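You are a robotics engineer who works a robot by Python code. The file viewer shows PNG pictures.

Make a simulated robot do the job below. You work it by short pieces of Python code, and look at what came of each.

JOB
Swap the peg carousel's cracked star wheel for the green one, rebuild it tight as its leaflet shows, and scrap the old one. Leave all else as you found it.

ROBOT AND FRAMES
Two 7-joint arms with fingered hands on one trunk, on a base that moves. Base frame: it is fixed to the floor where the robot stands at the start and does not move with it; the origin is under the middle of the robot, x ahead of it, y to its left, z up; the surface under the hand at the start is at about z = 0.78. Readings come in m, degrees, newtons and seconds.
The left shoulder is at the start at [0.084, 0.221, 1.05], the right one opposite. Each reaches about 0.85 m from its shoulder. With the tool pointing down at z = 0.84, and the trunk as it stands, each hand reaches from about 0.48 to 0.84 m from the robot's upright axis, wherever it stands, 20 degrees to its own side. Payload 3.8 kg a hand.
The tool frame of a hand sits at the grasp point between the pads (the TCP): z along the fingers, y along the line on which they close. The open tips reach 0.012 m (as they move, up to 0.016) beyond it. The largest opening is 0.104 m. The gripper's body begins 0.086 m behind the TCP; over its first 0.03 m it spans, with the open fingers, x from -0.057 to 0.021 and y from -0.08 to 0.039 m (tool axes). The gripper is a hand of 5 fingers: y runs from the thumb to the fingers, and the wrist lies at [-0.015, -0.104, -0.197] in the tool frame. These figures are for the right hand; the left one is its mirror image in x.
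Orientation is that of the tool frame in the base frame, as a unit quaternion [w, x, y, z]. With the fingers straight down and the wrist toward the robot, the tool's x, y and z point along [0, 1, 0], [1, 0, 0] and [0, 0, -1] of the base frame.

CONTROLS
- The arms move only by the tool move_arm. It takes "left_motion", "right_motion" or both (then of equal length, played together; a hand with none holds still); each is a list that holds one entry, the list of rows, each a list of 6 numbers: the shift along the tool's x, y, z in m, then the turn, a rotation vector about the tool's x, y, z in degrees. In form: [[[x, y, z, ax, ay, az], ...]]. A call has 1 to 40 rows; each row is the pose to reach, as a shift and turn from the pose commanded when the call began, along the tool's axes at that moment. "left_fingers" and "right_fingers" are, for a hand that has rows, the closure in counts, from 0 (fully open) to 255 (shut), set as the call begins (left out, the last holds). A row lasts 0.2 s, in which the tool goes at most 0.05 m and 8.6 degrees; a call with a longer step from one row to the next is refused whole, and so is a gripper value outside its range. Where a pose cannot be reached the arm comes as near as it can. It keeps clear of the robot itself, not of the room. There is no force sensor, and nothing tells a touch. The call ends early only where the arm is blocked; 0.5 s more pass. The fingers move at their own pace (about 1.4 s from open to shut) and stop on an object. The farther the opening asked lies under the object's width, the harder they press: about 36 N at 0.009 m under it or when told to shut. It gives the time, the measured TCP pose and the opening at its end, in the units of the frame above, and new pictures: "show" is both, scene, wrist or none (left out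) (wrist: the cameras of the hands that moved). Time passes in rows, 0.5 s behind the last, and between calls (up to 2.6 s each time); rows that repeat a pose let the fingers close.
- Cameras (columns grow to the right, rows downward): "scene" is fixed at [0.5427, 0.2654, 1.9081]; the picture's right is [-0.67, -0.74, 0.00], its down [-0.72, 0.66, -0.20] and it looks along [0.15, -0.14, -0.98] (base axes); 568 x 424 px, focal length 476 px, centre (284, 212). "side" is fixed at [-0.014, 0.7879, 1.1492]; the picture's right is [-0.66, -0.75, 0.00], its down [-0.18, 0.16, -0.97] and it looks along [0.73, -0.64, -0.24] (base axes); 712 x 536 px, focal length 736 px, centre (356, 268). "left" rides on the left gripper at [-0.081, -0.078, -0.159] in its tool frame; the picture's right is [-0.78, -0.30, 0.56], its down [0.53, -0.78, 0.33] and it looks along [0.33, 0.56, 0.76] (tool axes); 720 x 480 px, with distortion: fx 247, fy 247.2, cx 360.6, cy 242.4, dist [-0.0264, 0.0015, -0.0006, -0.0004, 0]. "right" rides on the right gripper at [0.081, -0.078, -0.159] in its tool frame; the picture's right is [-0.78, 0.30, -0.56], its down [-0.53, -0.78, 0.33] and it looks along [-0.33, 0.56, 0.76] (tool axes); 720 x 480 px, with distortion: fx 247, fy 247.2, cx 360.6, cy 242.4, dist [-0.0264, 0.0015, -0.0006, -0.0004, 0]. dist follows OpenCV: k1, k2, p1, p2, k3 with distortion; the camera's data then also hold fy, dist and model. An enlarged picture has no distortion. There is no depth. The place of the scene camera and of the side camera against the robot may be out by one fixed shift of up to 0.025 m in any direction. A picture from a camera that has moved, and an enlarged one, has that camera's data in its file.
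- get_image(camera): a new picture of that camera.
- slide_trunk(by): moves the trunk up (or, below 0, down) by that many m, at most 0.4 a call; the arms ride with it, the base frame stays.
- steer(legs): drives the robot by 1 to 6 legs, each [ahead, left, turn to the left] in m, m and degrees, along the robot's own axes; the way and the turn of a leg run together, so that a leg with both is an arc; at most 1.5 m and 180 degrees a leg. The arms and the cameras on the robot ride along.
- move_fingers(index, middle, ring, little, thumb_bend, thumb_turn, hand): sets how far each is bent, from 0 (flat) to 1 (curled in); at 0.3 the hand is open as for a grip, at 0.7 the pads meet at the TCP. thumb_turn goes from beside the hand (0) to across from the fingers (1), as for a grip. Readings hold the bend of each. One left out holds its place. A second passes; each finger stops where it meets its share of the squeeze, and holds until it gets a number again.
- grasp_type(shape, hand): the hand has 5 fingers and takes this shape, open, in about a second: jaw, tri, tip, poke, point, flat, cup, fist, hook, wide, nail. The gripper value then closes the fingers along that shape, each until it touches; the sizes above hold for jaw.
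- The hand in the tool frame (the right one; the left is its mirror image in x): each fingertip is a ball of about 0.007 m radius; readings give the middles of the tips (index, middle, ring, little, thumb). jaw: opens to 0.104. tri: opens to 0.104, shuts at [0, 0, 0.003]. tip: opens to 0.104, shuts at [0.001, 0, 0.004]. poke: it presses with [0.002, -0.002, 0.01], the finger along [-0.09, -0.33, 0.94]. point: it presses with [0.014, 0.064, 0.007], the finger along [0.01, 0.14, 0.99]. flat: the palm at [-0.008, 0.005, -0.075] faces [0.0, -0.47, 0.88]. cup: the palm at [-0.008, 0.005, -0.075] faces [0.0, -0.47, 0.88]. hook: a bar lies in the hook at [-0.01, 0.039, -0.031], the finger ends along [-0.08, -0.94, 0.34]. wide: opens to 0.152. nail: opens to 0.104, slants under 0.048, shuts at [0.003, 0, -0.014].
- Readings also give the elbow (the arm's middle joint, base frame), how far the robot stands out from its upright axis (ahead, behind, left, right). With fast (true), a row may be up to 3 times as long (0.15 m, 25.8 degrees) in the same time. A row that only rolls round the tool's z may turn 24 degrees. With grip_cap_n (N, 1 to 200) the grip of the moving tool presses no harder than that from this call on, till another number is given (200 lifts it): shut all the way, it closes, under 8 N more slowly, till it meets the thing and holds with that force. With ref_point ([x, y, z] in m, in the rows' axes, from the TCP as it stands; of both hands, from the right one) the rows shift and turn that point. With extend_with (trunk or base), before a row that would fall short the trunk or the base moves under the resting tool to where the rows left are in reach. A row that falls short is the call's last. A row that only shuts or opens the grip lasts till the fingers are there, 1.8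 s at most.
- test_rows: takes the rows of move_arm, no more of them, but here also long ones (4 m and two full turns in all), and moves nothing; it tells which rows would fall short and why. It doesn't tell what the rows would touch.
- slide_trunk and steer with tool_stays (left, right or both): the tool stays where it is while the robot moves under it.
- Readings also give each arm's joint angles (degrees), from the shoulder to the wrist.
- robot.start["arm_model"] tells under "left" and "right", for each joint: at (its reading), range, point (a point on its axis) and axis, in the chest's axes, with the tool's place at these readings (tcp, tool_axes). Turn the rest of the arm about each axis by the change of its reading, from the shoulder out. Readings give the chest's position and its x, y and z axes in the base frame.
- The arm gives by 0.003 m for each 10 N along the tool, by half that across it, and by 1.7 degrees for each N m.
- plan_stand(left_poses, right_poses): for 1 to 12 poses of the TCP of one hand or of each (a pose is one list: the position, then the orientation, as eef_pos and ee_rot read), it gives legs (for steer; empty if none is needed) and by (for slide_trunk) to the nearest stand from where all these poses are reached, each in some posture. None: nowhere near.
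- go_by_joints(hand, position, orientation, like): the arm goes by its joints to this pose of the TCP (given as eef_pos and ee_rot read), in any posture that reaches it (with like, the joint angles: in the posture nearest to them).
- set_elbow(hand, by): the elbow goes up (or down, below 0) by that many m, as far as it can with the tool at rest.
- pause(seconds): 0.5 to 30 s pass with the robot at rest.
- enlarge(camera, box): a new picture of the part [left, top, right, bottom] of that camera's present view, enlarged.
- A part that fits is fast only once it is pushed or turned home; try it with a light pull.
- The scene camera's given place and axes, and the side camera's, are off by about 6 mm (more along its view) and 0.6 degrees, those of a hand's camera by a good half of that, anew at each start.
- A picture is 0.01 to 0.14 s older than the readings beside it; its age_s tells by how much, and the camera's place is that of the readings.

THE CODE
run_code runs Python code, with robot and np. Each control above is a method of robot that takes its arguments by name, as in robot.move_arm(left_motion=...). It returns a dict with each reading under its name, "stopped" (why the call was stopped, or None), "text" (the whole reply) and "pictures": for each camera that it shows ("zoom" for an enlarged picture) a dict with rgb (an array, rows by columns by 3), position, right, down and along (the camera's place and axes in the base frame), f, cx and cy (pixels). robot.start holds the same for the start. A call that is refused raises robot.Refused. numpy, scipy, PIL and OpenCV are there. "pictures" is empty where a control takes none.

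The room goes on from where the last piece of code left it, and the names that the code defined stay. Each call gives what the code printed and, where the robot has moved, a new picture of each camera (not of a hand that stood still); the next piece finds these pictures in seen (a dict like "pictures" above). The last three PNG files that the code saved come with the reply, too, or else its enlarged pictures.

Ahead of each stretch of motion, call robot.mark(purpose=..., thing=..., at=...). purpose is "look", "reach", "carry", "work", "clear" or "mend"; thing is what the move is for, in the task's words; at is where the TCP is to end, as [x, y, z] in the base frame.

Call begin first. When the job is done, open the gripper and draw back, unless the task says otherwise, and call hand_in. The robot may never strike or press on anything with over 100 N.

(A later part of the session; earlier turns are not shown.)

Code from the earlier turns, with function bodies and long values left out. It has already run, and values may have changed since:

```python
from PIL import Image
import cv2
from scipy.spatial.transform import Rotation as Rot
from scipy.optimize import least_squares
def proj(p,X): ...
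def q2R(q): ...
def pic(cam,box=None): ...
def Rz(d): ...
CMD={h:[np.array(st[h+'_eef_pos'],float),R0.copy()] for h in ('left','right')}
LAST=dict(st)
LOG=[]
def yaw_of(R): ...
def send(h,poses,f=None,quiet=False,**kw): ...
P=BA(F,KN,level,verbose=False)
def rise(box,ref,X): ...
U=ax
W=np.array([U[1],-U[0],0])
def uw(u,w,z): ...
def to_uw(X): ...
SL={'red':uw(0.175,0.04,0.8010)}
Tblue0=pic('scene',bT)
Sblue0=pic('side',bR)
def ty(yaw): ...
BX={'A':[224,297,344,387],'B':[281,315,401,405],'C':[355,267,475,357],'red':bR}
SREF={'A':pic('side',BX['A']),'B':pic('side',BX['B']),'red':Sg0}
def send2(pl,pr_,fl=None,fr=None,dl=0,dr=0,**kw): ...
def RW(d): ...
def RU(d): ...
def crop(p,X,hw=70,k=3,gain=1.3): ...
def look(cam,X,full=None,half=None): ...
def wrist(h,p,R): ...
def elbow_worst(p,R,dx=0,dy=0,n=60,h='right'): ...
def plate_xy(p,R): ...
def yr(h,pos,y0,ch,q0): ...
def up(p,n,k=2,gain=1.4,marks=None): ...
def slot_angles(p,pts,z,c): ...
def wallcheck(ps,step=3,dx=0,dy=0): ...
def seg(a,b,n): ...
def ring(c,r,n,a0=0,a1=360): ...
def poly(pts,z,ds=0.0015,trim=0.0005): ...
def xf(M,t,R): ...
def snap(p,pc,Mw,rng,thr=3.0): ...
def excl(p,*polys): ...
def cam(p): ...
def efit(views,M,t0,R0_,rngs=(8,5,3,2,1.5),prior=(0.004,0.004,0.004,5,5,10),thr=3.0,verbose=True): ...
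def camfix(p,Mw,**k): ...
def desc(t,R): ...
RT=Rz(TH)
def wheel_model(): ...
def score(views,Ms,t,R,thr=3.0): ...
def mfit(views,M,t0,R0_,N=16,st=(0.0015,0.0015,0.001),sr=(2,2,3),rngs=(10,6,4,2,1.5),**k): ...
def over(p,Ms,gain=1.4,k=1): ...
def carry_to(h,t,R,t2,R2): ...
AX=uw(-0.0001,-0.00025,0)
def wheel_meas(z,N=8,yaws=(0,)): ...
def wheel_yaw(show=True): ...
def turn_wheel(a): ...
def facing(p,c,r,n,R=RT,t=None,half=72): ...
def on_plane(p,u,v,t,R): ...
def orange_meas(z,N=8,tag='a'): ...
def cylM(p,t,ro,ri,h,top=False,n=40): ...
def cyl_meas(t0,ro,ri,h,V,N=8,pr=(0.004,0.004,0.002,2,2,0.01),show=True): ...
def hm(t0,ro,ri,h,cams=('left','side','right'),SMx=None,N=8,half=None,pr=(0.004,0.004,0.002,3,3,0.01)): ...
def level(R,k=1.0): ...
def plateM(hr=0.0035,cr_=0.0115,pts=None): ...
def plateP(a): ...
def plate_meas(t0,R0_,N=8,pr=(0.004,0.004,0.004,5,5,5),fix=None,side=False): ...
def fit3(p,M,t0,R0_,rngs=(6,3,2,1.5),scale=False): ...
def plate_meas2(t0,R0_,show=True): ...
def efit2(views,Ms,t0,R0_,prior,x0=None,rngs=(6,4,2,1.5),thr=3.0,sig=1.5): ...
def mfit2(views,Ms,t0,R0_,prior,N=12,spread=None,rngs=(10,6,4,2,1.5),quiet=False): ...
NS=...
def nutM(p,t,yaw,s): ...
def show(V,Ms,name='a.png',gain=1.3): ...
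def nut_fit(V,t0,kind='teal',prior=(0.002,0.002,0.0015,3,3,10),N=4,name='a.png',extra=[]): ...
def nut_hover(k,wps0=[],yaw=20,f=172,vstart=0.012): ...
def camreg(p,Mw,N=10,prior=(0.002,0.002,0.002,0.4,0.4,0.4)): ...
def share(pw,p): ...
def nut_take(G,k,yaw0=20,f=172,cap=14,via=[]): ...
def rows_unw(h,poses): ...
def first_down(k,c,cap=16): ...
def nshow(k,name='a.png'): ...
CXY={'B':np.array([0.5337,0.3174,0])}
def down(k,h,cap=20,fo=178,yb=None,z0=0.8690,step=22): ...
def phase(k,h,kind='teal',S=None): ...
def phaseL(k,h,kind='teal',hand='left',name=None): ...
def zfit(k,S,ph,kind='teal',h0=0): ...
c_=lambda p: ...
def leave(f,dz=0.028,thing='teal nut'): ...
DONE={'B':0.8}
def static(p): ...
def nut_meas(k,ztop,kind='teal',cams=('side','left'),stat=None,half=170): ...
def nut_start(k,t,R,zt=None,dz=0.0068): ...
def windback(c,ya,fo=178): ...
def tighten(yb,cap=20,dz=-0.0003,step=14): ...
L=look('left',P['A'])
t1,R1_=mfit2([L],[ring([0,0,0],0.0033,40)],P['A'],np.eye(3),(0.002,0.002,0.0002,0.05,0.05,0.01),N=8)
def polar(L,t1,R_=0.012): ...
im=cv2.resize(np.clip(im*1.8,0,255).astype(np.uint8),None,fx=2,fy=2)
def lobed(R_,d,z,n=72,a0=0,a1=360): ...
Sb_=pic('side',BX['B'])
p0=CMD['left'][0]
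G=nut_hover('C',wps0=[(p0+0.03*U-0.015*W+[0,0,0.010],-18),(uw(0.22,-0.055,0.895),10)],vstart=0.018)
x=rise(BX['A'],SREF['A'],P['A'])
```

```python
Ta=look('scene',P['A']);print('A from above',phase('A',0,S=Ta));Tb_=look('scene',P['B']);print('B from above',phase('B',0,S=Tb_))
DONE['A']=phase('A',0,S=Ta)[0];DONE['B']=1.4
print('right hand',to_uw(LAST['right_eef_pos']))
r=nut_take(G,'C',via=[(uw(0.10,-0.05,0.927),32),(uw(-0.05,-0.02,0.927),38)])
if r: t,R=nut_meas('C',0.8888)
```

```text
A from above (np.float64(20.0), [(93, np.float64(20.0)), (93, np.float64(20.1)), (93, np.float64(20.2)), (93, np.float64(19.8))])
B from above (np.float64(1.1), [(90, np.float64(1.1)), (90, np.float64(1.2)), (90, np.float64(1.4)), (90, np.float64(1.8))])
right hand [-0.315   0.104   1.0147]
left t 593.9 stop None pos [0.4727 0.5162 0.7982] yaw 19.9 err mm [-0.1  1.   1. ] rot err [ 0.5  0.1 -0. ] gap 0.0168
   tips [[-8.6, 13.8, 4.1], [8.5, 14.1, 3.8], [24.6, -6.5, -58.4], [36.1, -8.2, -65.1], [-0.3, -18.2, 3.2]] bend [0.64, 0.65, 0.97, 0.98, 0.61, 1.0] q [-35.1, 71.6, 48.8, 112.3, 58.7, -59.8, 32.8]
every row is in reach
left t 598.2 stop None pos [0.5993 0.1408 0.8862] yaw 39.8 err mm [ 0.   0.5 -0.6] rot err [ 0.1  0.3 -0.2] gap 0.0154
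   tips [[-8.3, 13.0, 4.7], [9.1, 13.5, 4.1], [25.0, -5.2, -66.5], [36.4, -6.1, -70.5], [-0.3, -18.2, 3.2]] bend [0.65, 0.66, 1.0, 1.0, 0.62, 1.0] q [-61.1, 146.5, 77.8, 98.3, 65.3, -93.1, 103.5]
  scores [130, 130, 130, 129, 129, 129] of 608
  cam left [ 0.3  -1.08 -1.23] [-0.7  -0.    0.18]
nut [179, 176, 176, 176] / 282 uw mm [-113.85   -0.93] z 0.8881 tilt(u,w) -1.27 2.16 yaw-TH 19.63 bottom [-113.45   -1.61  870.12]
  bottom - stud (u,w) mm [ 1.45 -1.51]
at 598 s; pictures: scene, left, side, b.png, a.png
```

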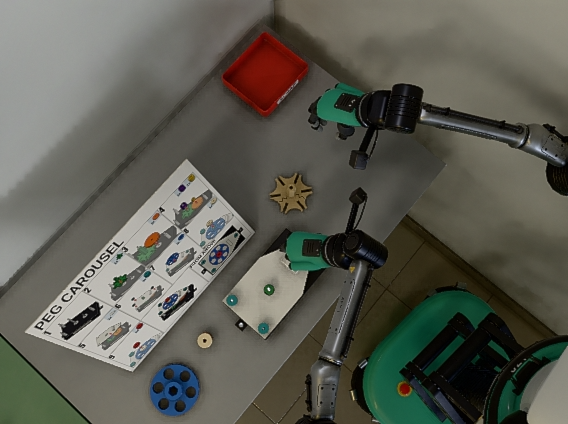

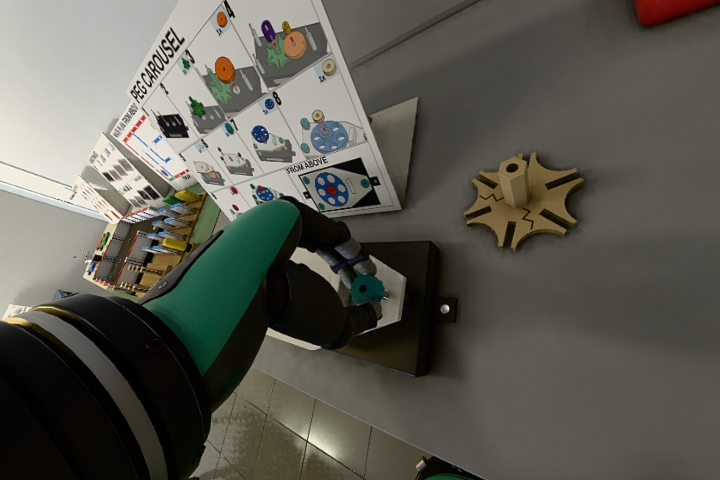

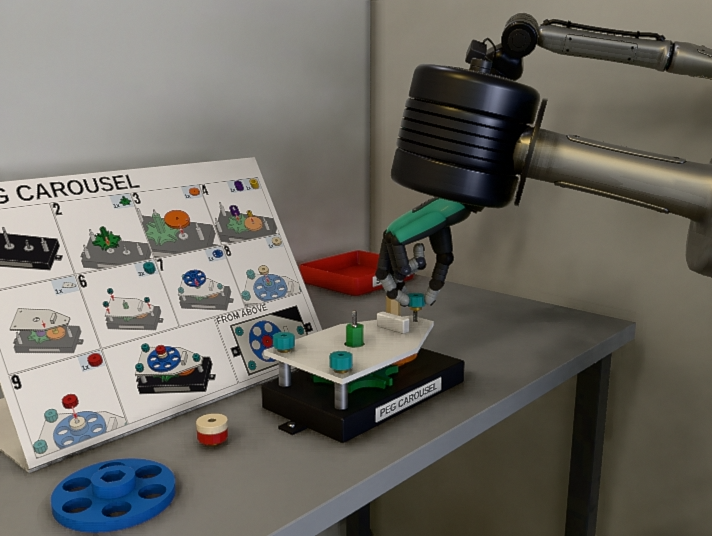

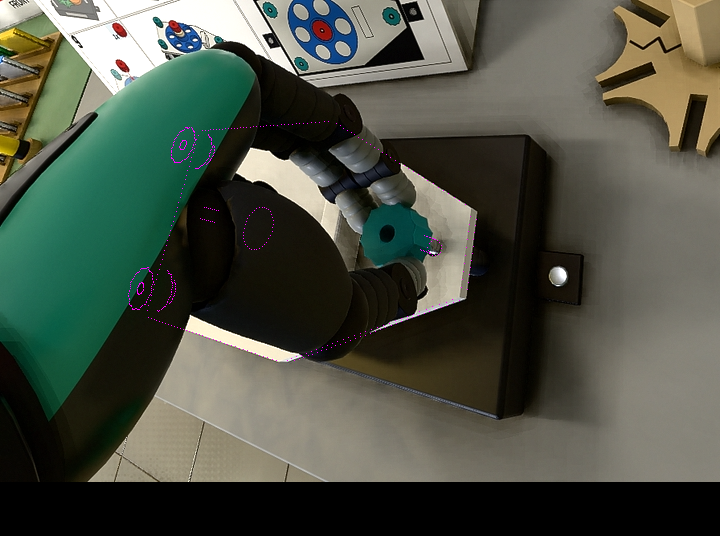

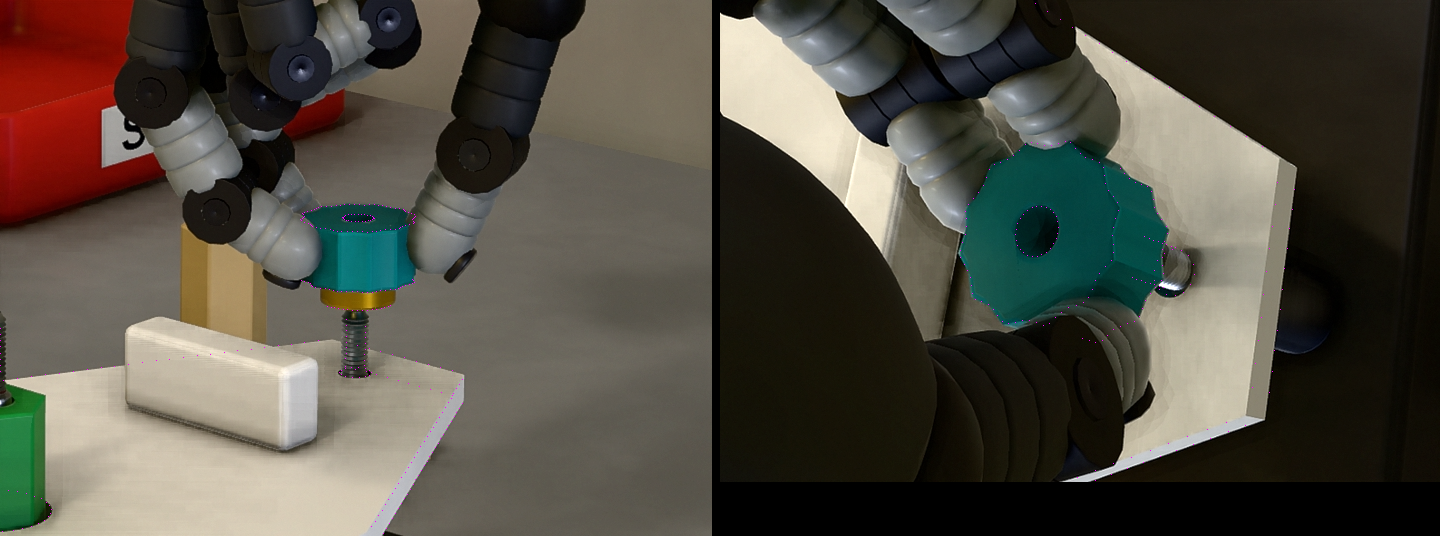

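```python
r=nut_start('C',t,R)
t,R=nut_meas('C',t[2]-0.0068)
```

```text
left t 599.8 stop None pos [0.6006 0.14   0.879 ] yaw 39.7 err mm [ 0.4  0.6 -1. ] rot err [ 0.2  0.2 -0.3] gap 0.0154
   tips [[-8.3, 13.0, 4.7], [9.1, 13.5, 4.1], [25.0, -5.2, -66.5], [36.4, -6.1, -70.5], [-0.3, -18.2, 3.2]] bend [0.65, 0.66, 1.0, 1.0, 0.62, 1.0] q [-58.9, 146.4, 74.5, 99.7, 65.6, -90.4, 106.1]
  scores [92, 90, 89, 87, 86, 86] of 608
  cam left [ 0.76 -1.31 -1.66] [-0.32 -0.05 -0.07]
nut [171, 169, 168, 163] / 282 uw mm [-114.88    0.54] z 0.8809 tilt(u,w) -0.06 0.39 yaw-TH 19.34 bottom [-114.86    0.42  862.95]
  bottom - stud (u,w) mm [0.04 0.52]
at 600 s; pictures: scene, left, side, b.png, a.png
```

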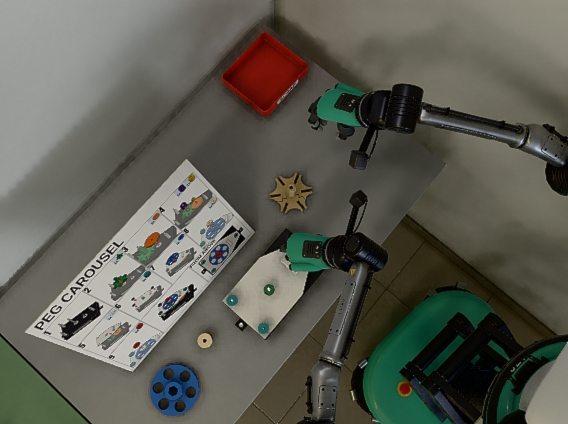

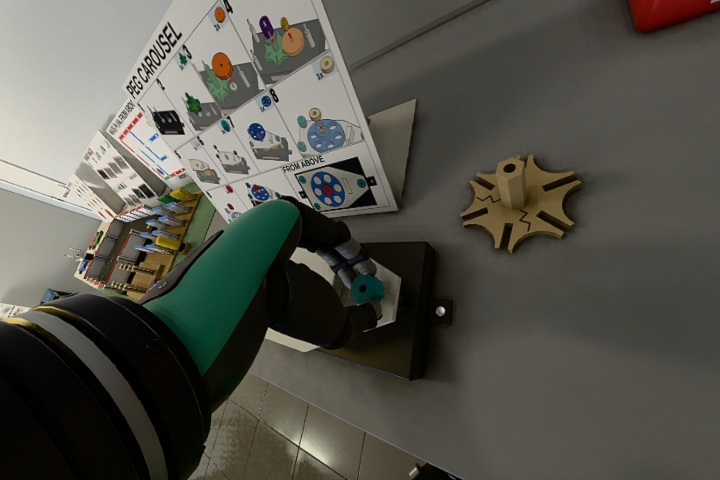

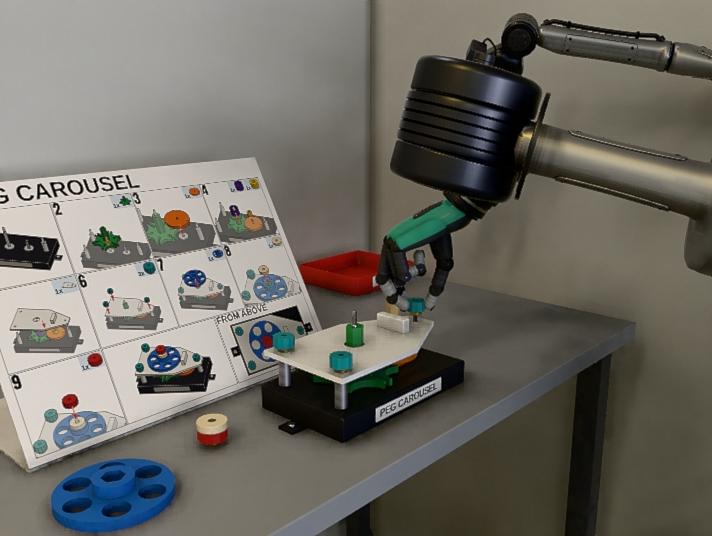

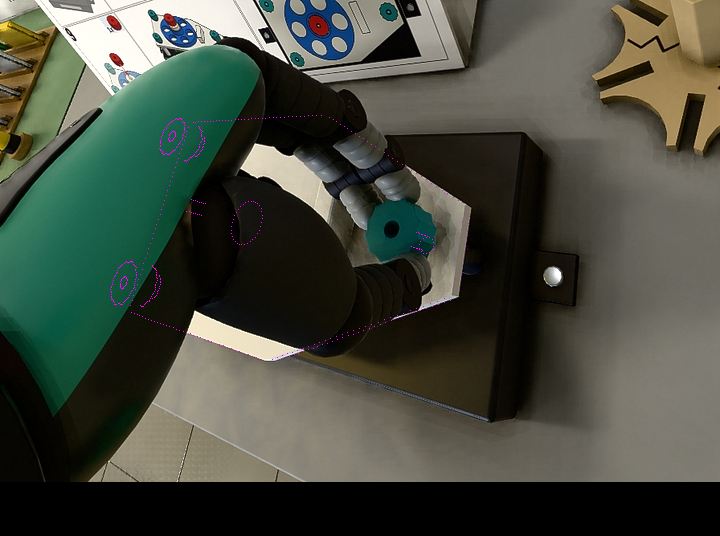

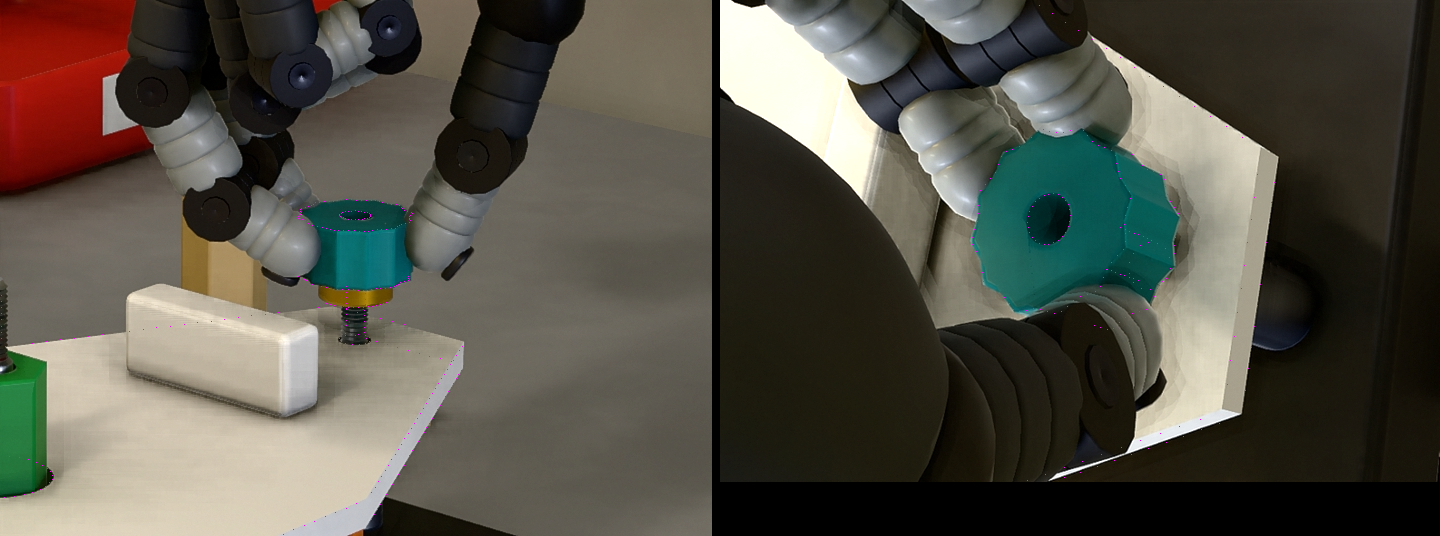

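```python
p0,R0c=CMD['left'];p1=p0-0.0003*W
r=send('left',[(p1+[0,0,-0.003],R0c),(p1+[0,0,-0.0055],R0c)])
x=nshow('C');h0=x[0]
if 3.5<h0<4.6:
    CXY['C']=np.array([0.5996,0.1397,0])
    robot.mark(purpose='work',thing='teal nut',at=[0.5996,0.1397,0.8698])
    r=first_down('C',CXY['C']+[0,0,CMD['left'][0][2]-0.0008-max(0,h0-4)/1000])
    x=nshow('C');h=x[0]
```

```text
left t 600.6 stop None pos [0.6006 0.1399 0.8739] yaw 39.7 err mm [ 0.7  0.6 -0.6] rot err [ 0.2  0.2 -0.3] gap 0.0154
   tips [[-8.3, 13.0, 4.7], [9.1, 13.5, 4.1], [25.0, -5.2, -66.5], [36.4, -6.1, -70.5], [-0.3, -18.2, 3.2]] bend [0.65, 0.65, 1.0, 1.0, 0.62, 1.0] q [-59.3, 146.5, 74.1, 99.7, 65.2, -90.0, 106.6]
rise (np.float64(4.02), np.float64(0.8), 0.9)
left t 602.8 stop None pos [0.6002 0.1389 0.873 ] yaw -103.0 err mm [ 0.6 -0.8 -0.7] rot err [-0.4 -0.2  0. ] gap 0.0148
   tips [[-9.9, 13.6, 4.8], [9.1, 13.5, 4.1], [24.4, -3.8, -65.7], [36.4, -6.1, -70.5], [0.3, -16.5, 2.8]] bend [0.64, 0.65, 1.0, 1.0, 0.62, 1.0] q [-64.6, 145.3, 74.4, 64.8, 138.8, -76.7, -80.8]
rise (np.float64(3.6), np.float64(0.3), 0.94)
at 603 s; pictures: scene, left, side, a.png
```

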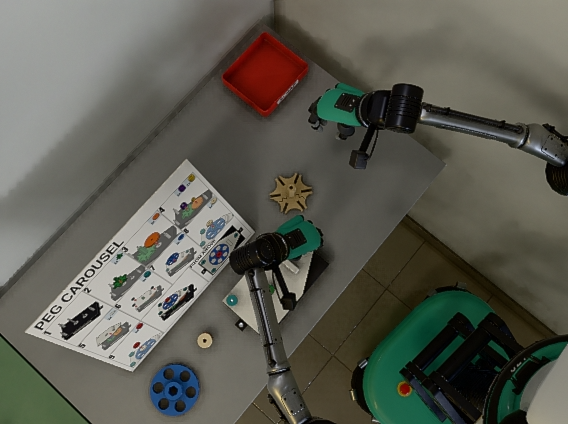

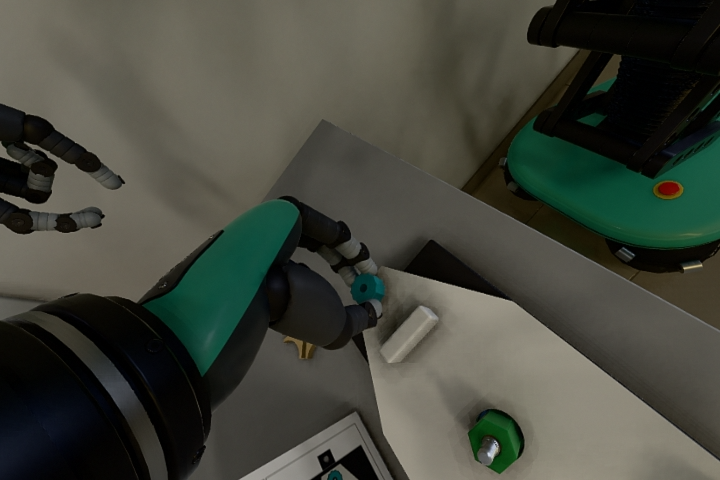

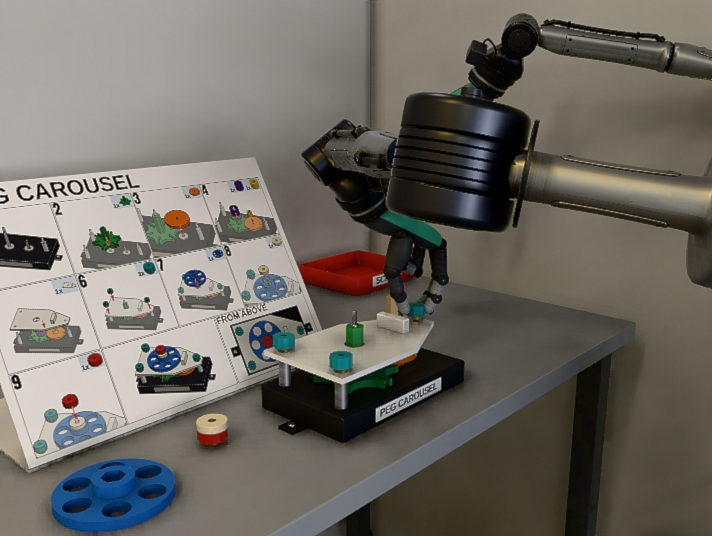

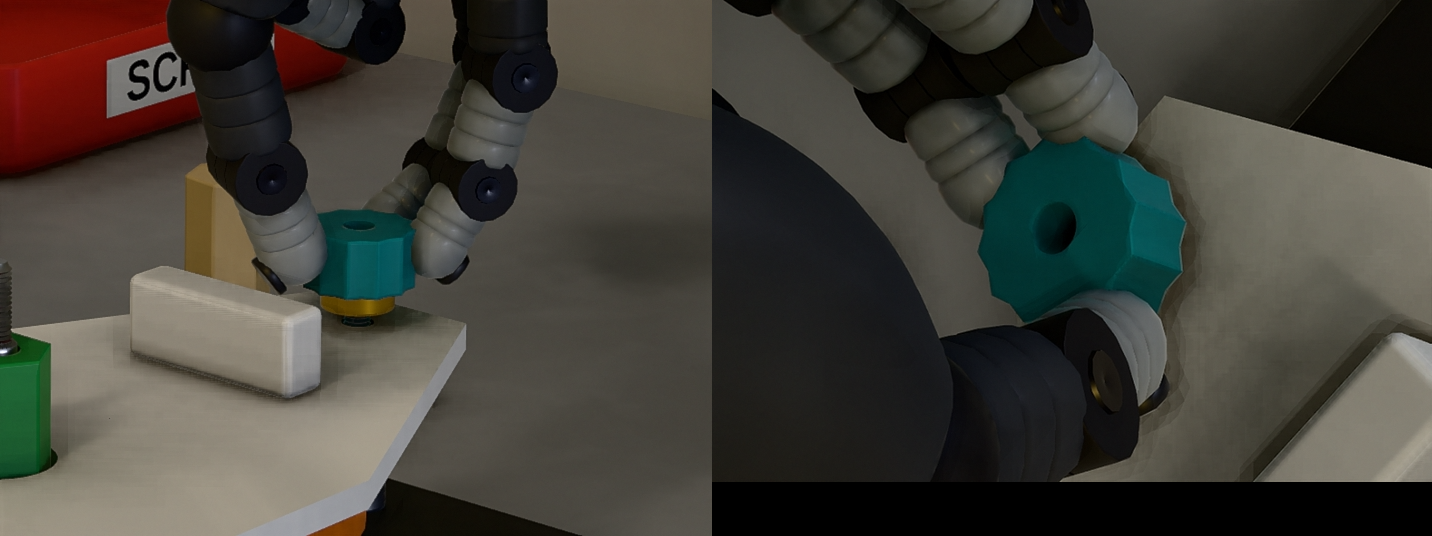

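```python
for i in range(9):
    r,x=down('C',h,z0=0.8698,fo=190)
    if r['stopped'] or not (0.28<h-x[0]<0.55): print('check',h,x[0]);h=x[0];break
    h=x[0]
print(phase('C',h),phaseL('C',h))
```

```text
left t 609.3 stop None pos [0.6012 0.1384 0.8711] yaw -103.2 err mm [ 1.6 -1.3 -1.7] rot err [-0.1 -0.5 -0.2] gap 0.0155
   tips [[-7.6, 14.4, 3.6], [8.7, 13.3, 3.6], [25.1, -5.0, -65.9], [36.8, -5.9, -70.2], [-1.0, -17.1, 3.3]] bend [0.65, 0.65, 1.0, 1.0, 0.62, 1.0] q [-63.3, 145.3, 73.1, 65.3, 139.6, -76.4, -80.9]
rise (np.float64(3.18), np.float64(0.6), 0.87)
left t 615.8 stop None pos [0.5993 0.1392 0.871 ] yaw -102.7 err mm [-0.3 -0.5 -1.4] rot err [0.1 0.1 0.3] gap 0.0149
   tips [[-8.9, 15.5, 3.2], [10.1, 13.4, 3.6], [24.9, -4.4, -65.3], [37.5, -5.1, -71.0], [-0.8, -16.4, 2.9]] bend [0.64, 0.65, 1.0, 1.0, 0.63, 1.0] q [-63.6, 145.4, 73.3, 64.9, 139.4, -76.8, -80.5]
rise (np.float64(2.82), np.float64(0.3), 0.83)
left t 622.2 stop None pos [0.6017 0.139  0.8709] yaw -103.0 err mm [ 2.1 -0.7 -1.1] rot err [-0.1  0.1  0. ] gap 0.0155
   tips [[-9.1, 14.2, 4.1], [9.7, 11.9, 2.3], [25.2, -3.5, -65.5], [37.1, -5.5, -69.7], [1.2, -17.4, 3.1]] bend [0.65, 0.67, 1.0, 1.0, 0.62, 1.0] q [-65.2, 145.7, 74.6, 64.4, 138.4, -76.7, -80.7]
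rise (np.float64(2.4), np.float64(0.5), 0.86)
left t 628.6 stop None pos [0.601  0.1392 0.8709] yaw -103.2 err mm [ 1.4 -0.5 -0.7] rot err [-0.2  0.  -0.2] gap 0.0145
   tips [[-10.4, 15.0, 4.3], [10.2, 14.0, 3.1], [25.2, -5.8, -66.5], [37.1, -5.8, -70.7], [-0.8, -15.5, 2.5]] bend [0.64, 0.65, 1.0, 1.0, 0.64, 1.0] q [-64.3, 145.5, 73.6, 64.5, 139.5, -76.9, -81.3]
rise (np.float64(2.0), np.float64(0.2), 0.92)
left t 635.0 stop None pos [0.6003 0.1396 0.8706] yaw -103.2 err mm [ 0.7 -0.1 -0.6] rot err [-0.3  0.  -0.2] gap 0.0138
   tips [[-8.9, 14.8, 4.0], [9.5, 13.5, 4.4], [24.9, -4.0, -66.0], [36.8, -5.0, -70.3], [1.0, -16.5, 2.9]] bend [0.64, 0.65, 1.0, 1.0, 0.64, 1.0] q [-64.9, 145.3, 74.2, 64.8, 138.8, -76.7, -81.1]
rise (np.float64(1.59), np.float64(0.1), 0.93)
left t 641.1 stop None pos [0.6008 0.1394 0.8691] yaw -102.7 err mm [ 1.2 -0.3 -1.7] rot err [0.  0.  0.3] gap 0.0136
   tips [[-9.1, 14.1, 4.0], [9.4, 14.3, 3.6], [25.1, -5.2, -65.4], [37.1, -5.9, -69.2], [0.4, -16.2, 2.7]] bend [0.64, 0.65, 1.0, 1.0, 0.63, 1.0] q [-64.2, 145.4, 73.6, 64.9, 139.2, -76.5, -80.6]
rise (np.float64(1.17), np.float64(0.6), 0.86)
left t 647.2 stop None pos [0.5999 0.1386 0.8693] yaw -103.2 err mm [ 0.3 -1.1 -1.1] rot err [-0.1 -0.2 -0.2] gap 0.0123
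   tips [[-10.2, 13.1, 4.4], [8.4, 12.8, 3.7], [24.9, -4.6, -64.9], [36.6, -5.7, -71.0], [-0.9, -17.5, 3.3]] bend [0.64, 0.65, 1.0, 1.0, 0.62, 1.0] q [-65.2, 145.6, 74.3, 64.7, 138.4, -76.4, -81.1]
rise (np.float64(0.79), np.float64(0.1), 0.84)
left t 654.1 stop None pos [0.6007 0.1396 0.869 ] yaw -103.0 err mm [ 1.1 -0.1 -1. ] rot err [ 0.1 -0.   0. ] gap 0.0148
   tips [[-9.1, 13.3, 4.5], [9.5, 13.6, 4.7], [25.3, -4.8, -65.1], [37.4, -6.3, -70.7], [0.1, -17.1, 2.4]] bend [0.65, 0.65, 1.0, 1.0, 0.62, 1.0] q [-64.8, 145.7, 74.0, 64.5, 138.7, -76.7, -80.8]
rise (np.float64(0.41), np.float64(0.1), 0.87)
left t 660.8 stop None pos [0.6015 0.1392 0.8678] yaw -103.0 err mm [ 1.9 -0.5 -1.8] rot err [ 0.1 -0.2  0. ] gap 0.0136
   tips [[-9.4, 14.5, 4.2], [9.2, 13.3, 4.0], [24.9, -3.4, -66.1], [37.6, -5.0, -70.7], [0.1, -16.9, 2.9]] bend [0.64, 0.66, 1.0, 1.0, 0.63, 1.0] q [-65.0, 145.7, 73.8, 64.5, 138.7, -76.3, -81.1]
rise (np.float64(-0.02), np.float64(-0.0), 0.94)
(np.float64(10.6), [(92, np.float64(10.6)), (90, np.float64(10.6)), (83, np.float64(1.3)), (82, np.float64(28.1))]) (np.float64(9.7), [(92, 9.7), (91, 9.7), (90, 9.8), (90, 9.8)])
at 661 s; pictures: scene, left, side, a.png
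```

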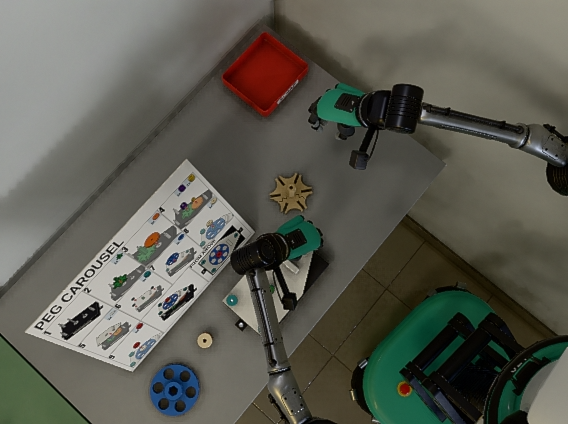

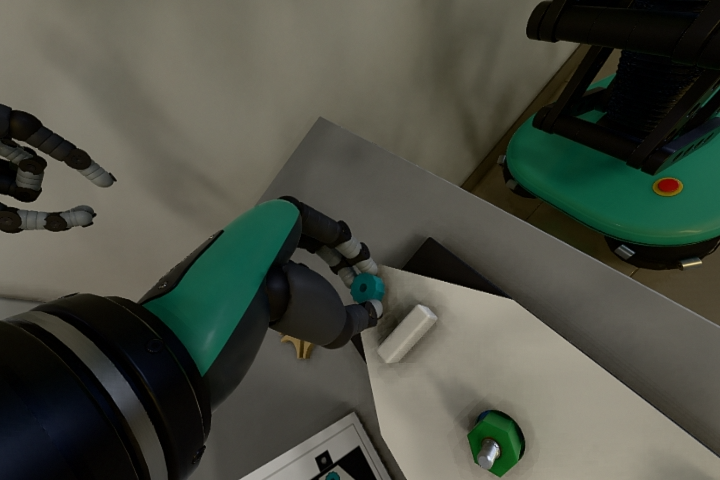

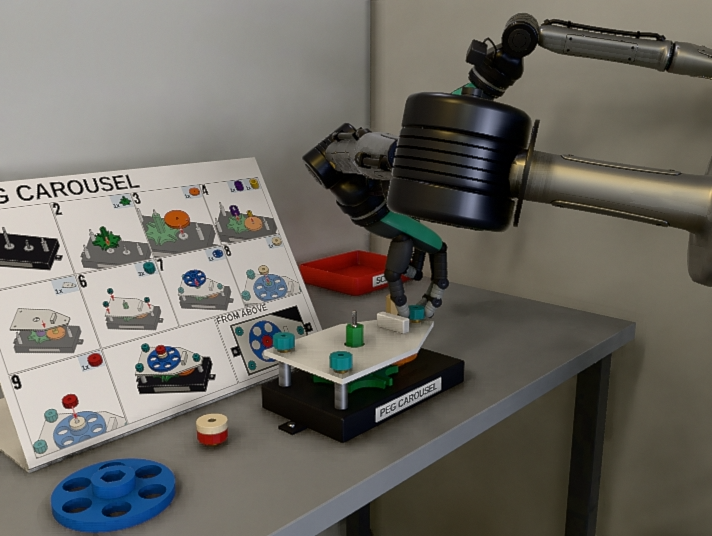

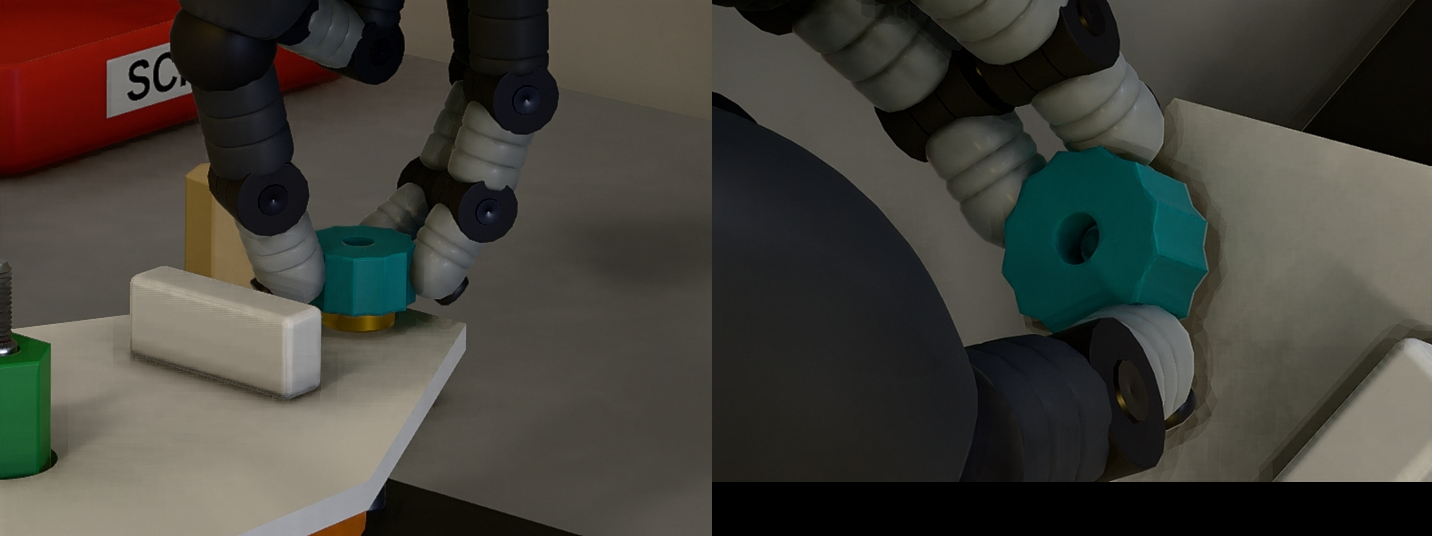

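```python
r=windback(CXY['C']+[0,0,0.8698],42,fo=190)
print('free',phaseL('C',0),rise(BX['C'],SREF['C'],P['C'])[:3])
r=tighten(-66)
print('held',phaseL('C',-0.2));x=nshow('C')
for k in 'AB':
    y=rise(BX[k],SREF[k],P[k]);print(k,y[:3],phase(k,0,S=y[3])[0])
```

```text
free (np.float64(8.8), [(104, 8.8), (103, 8.9), (103, 8.8), (102, 8.9)]) (np.float64(0.02), np.float64(0.1), 0.93)
left t 667.4 stop None pos [0.6041 0.1415 0.8693] yaw -65.6 err mm [ 4.5  1.8 -0.2] rot err [-0.1 -0.6  0.4] gap 0.014
   tips [[-7.9, 16.0, 5.0], [10.0, 9.4, 2.9], [26.1, -5.0, -65.2], [37.5, -5.6, -69.4], [-7.7, -16.2, 2.3]] bend [0.63, 0.69, 1.0, 1.0, 0.63, 0.98] q [-55.3, 133.8, 65.1, 88.0, 126.0, -48.3, -38.0]
held (np.float64(1.6), [(86, 1.6), (86, 1.6), (83, 1.5), (42, 19.6)])
rise (np.float64(-1.06), np.float64(-1.9), 0.37)
A (np.float64(-0.19), np.float64(0.0), 0.97) 22.2
B (np.float64(-0.2), np.float64(0.1), 0.98) 1.6
at 667 s; pictures: scene, left, side, a.png
```

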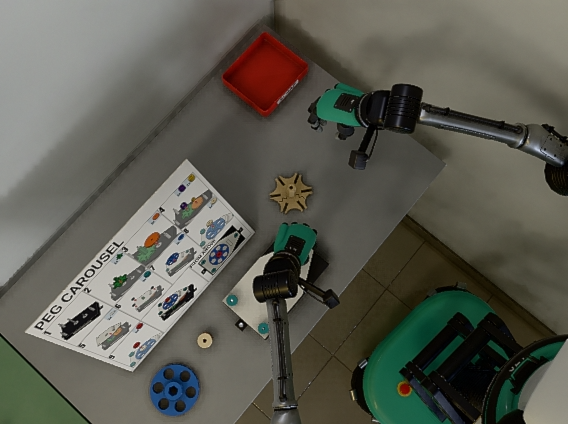

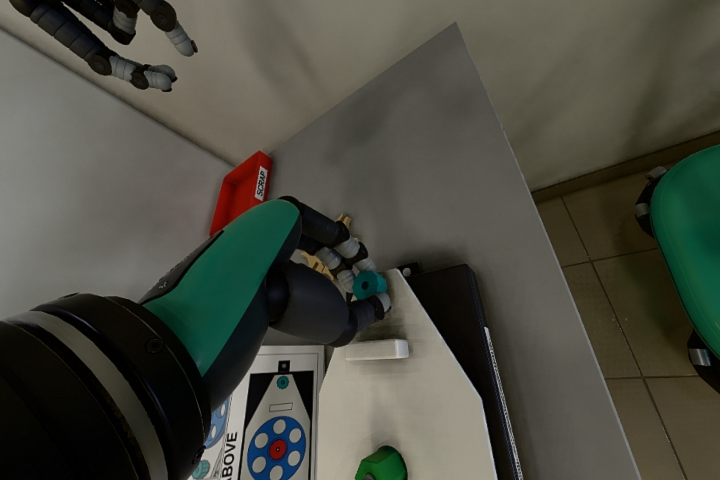

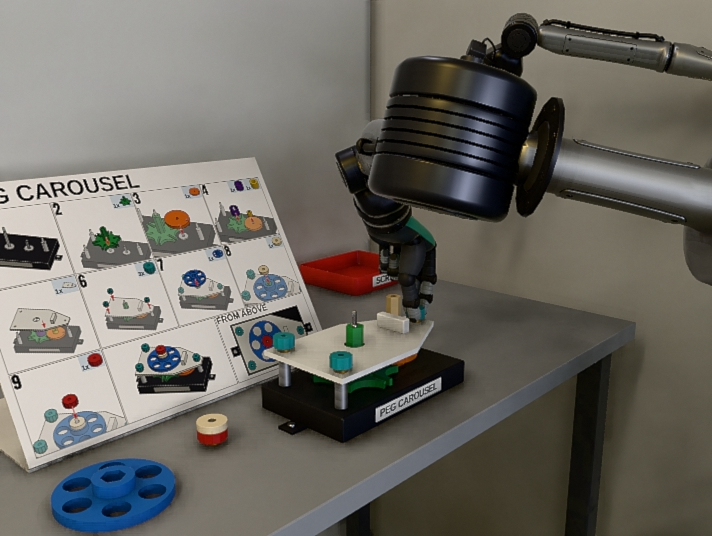

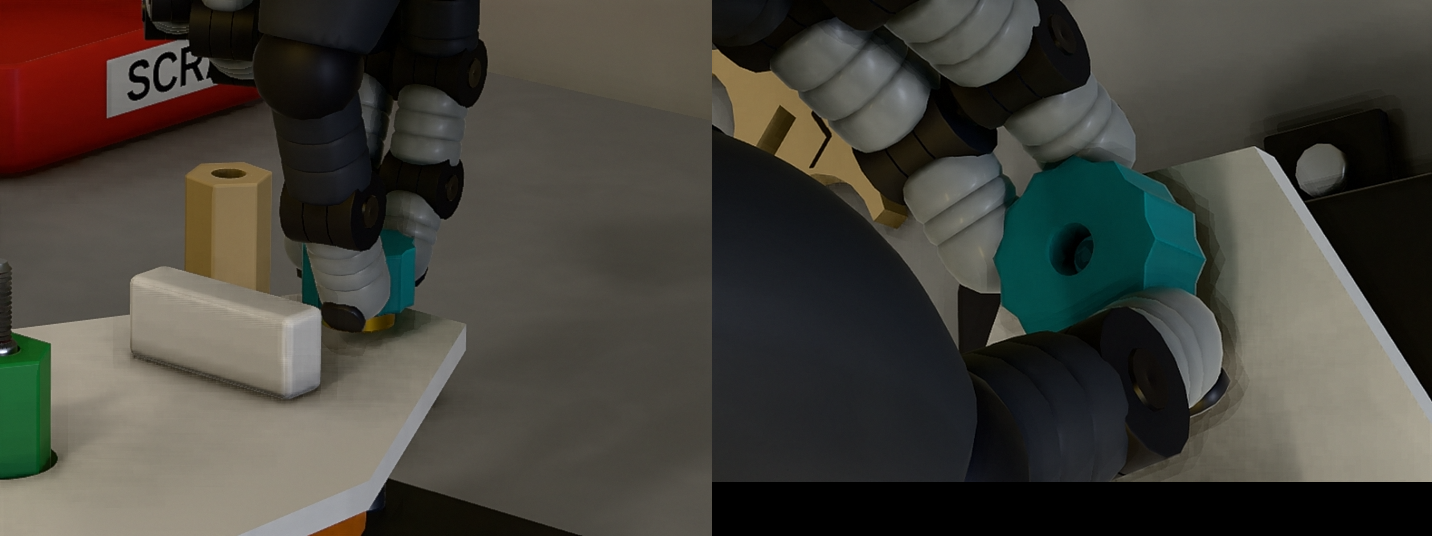

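```python
tb0=uw(0.305,0.02,0.804)
Tb=look('scene',tb0);Sb=look('side',tb0-[0,0,0.01],half=80)
up(Tb,'a',2,1.3);up(Sb,'b',2,1.3);Image.fromarray(np.hstack([np.pad(Tblue0['rgb'],((0,112),(0,0),(0,0))),Sblue0['rgb']])).save('c.png')
print(SL['blue'],to_uw(SL['blue']))
for l in LOG[24:31]: print(l['time_s'],np.round(to_uw(l['left_eef_pos'])*1000,1),round(yaw_of(q2R(l['left_ee_rot'])),1),l['left_finger_gap'],np.round(np.array(l['left_fingertips'])[[0,1,4]]*1000,1).tolist())
```

```text
[0.5701 0.5597 0.8047] [0.305  0.02   0.8047]
73.3 [178.7  39.6 811.4] 20.0 0.0254 [[-9.5, 18.3, 3.8], [8.2, 17.4, 3.1], [-0.1, -21.8, 2.8]]
75.1 [178.5  39.7 811.4] 20.0 0.0489 [[-9.1, 30.7, 3.7], [8.8, 31.9, 3.9], [0.0, -33.0, 3.0]]
78.0 [  0.2   2.1 875.7] 20.0 0.0489 [[-9.1, 30.7, 3.7], [8.8, 31.9, 3.9], [0.0, -33.0, 3.0]]
79.4 [  0.4   2.6 875.8] 20.0 0.0274 [[-7.9, 19.5, 4.2], [9.2, 19.4, 4.2], [-0.4, -22.6, 3.1]]
81.1 [  0.3   1.6 932.8] 20.0 0.0225 [[-9.5, 18.4, 4.2], [10.6, 18.2, 3.7], [-0.5, -20.2, 3.2]]
84.4 [306.1  20.4 804.3] 20.0 0.023 [[-8.7, 19.4, 3.7], [9.0, 17.2, 3.9], [-1.1, -20.4, 2.7]]
86.0 [306.6  20.9 803.6] 20.0 0.0467 [[-8.0, 30.5, 3.8], [9.3, 31.1, 4.3], [-0.3, -31.2, 2.4]]
at 667 s; pictures: a.png, b.png, c.png
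```

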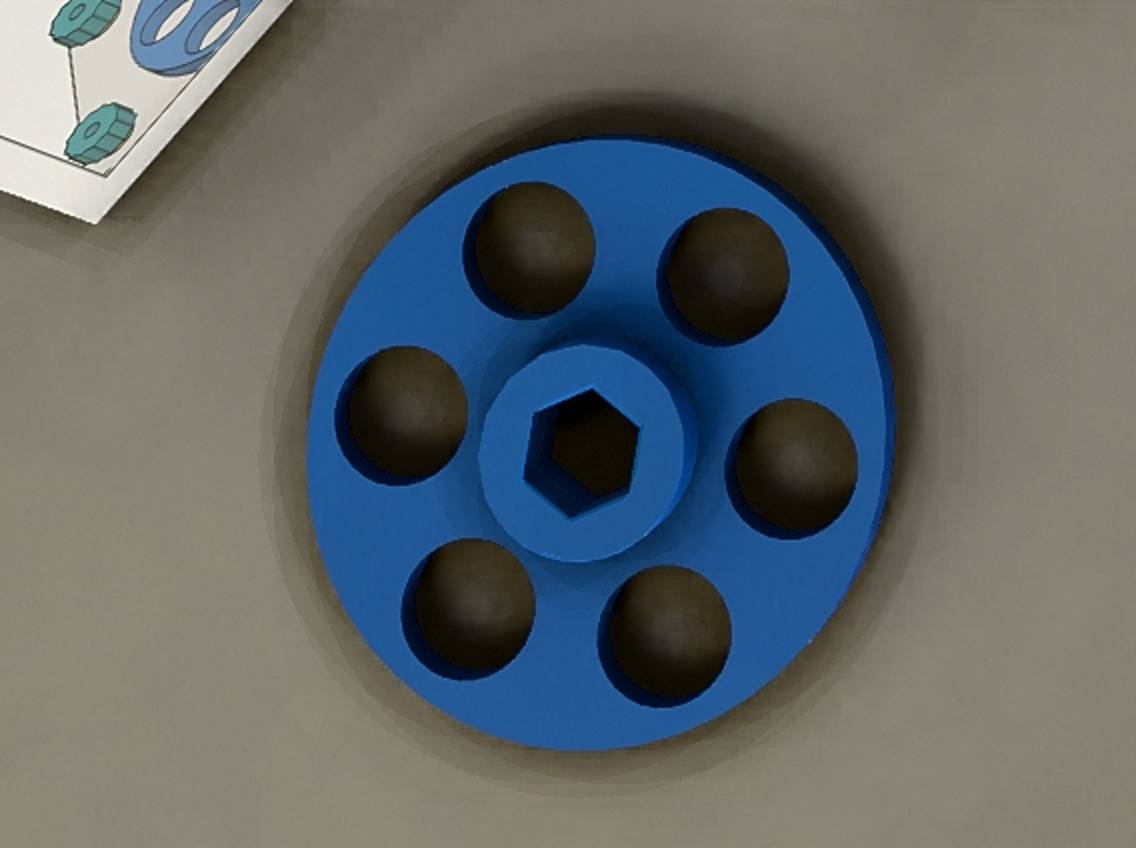

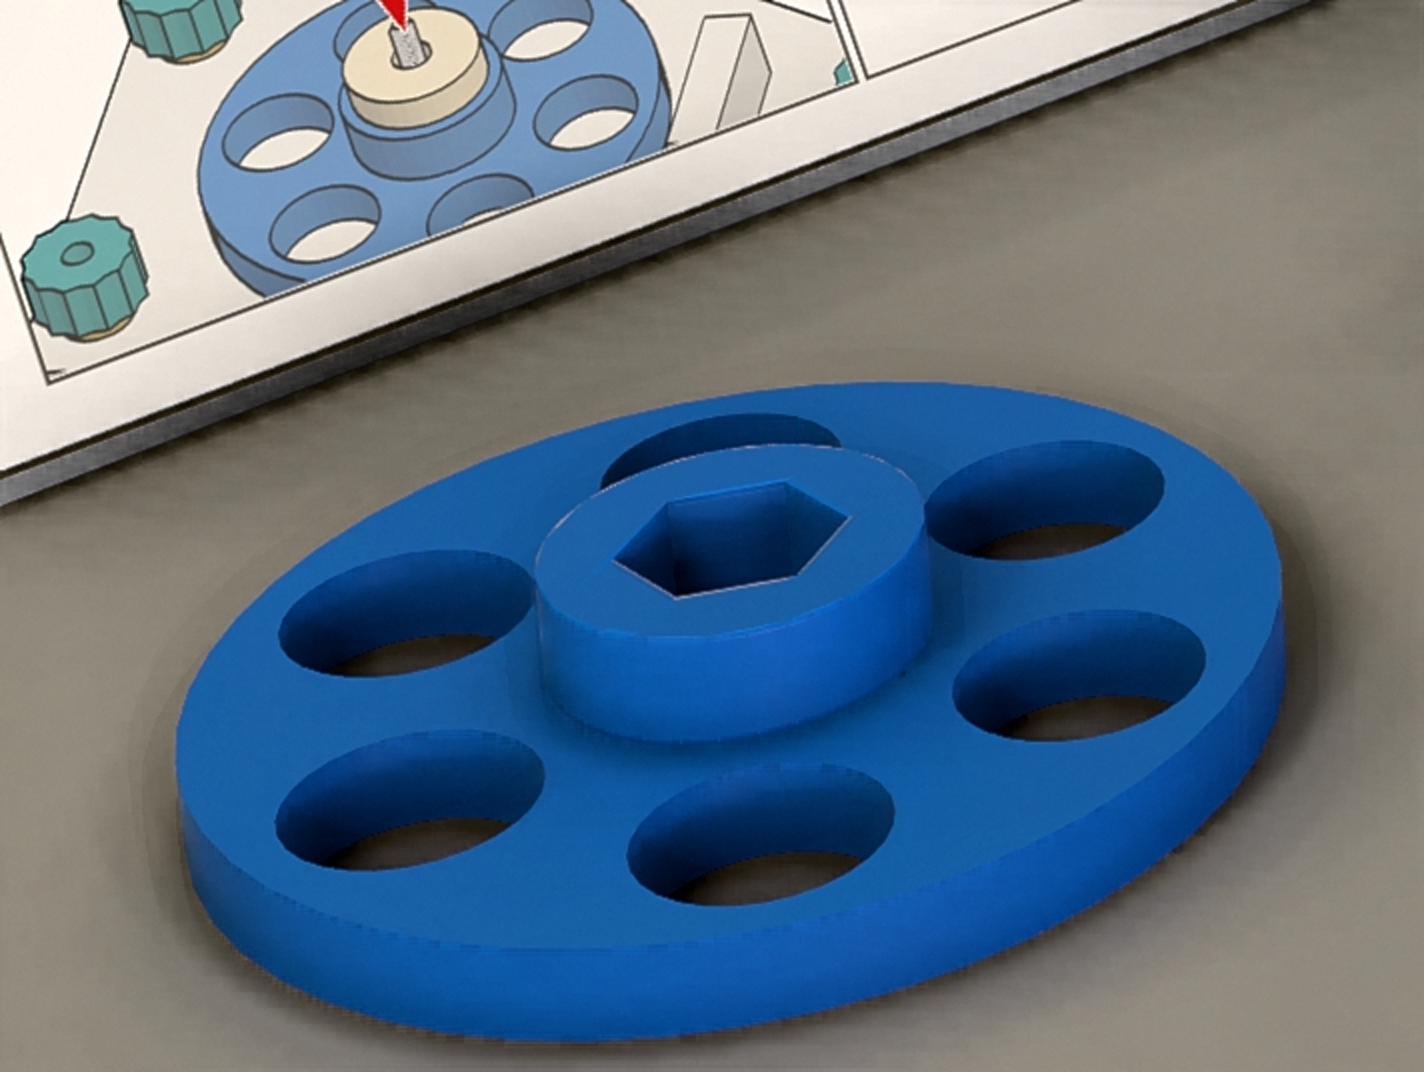

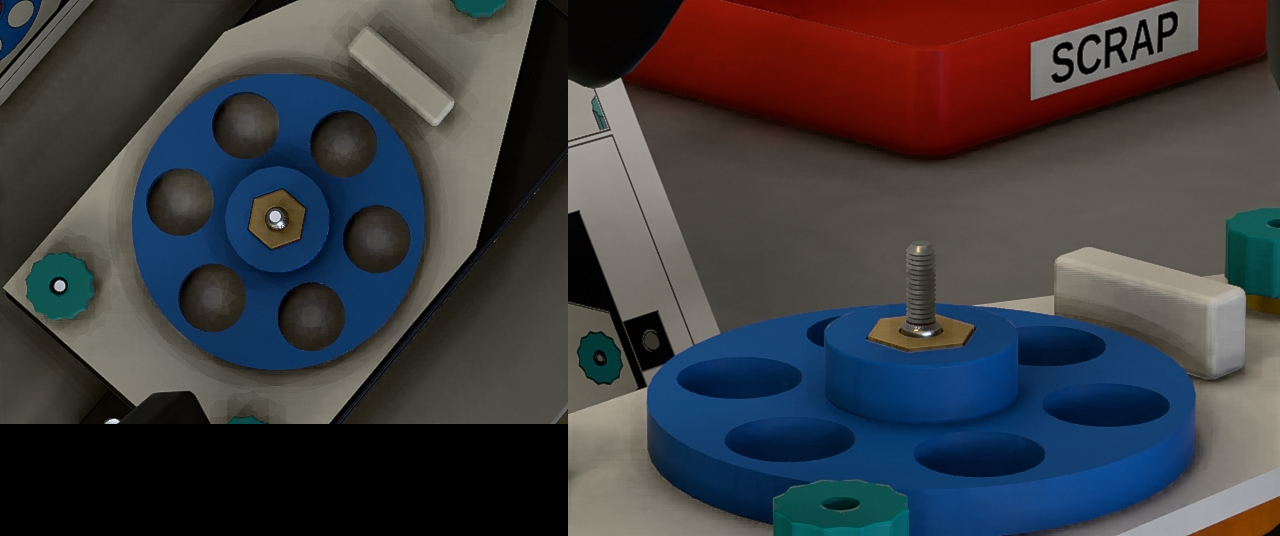

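```python
def hexpts(R_): return [(R_*np.cos(np.radians(60*i)),R_*np.sin(np.radians(60*i))) for i in range(6)]
def blueP(a):
    Rh,Rb,Rdisc,rc,rh,zt=a
    return np.vstack([np.vstack([seg([*hexpts(Rh)[i],0],[*hexpts(Rh)[(i+1)%6],0],8)[1:-1] for i in range(6)]),ring([0,0,0],Rb,36),ring([0,0,zt],Rdisc,90)]+[ring([rc*np.cos(np.radians(30+60*i)),rc*np.sin(np.radians(30+60*i)),zt],rh,24) for i in range(6)])
aB=np.array([0.011,0.0188,0.053,0.036,0.012,-0.012])
t1,R1_=mfit2([Tb,Sb],[blueP(aB)]*2,tb0,Rz(2)@RT,(0.002,0.002,0.001,0.3,0.3,4),N=10);print(desc(t1,R1_))
for rg in (4,2,1.5):
    Ss=[snap(p,cam(p),xf(blueP(aB),t1,R1_),rg,3.0) for p in (Tb,Sb)]
    def res(x):
        Rr_=Rot.from_rotvec(x[9:12]).as_matrix()@R1_
        return np.concatenate([((proj(cam(p),blueP(x[:6])[ok,:3]@Rr_.T+t1+x[6:9])-q[ok])*n[ok]).sum(1) for p,(q,n,ok) in zip((Tb,Sb),Ss)])
    s=least_squares(res,np.concatenate([aB,np.zeros(6)]),loss='cauchy',f_scale=0.6,x_scale=[1e-3]*9+[0.02]*3);aB=s.x[:6];t1=t1+s.x[6:9];R1_=Rot.from_rotvec(s.x[9:12]).as_matrix()@R1_
print(np.round(aB*1000,2),desc(t1,R1_));BM=blueP(aB);tB,RB=t1,R1_
show([Tb,Sb],[[xf(BM,tB,RB)]]*2,'a.png')
t2,R2_=fit3(Tblue0,BM,AX+[0,0,0.876],RT);print('orig blue',desc(t2,R2_))
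```

```text
scores [227, 226, 225, 225, 225, 224] of 612
uw mm [302.94  17.89] z 0.8042 tilt(u,w) 0.24 -0.43 yaw-TH 3.24
[ 11.37  18.96  53.64  36.72  12.38 -11.98] uw mm [302.65  17.94] z 0.8042 tilt(u,w) 0.03 0.04 yaw-TH 3.24
orig blue uw mm [-0.09 -0.35] z 0.8760 tilt(u,w) 0.00 0.00 yaw-TH 0.02
at 667 s; pictures: a.png
```

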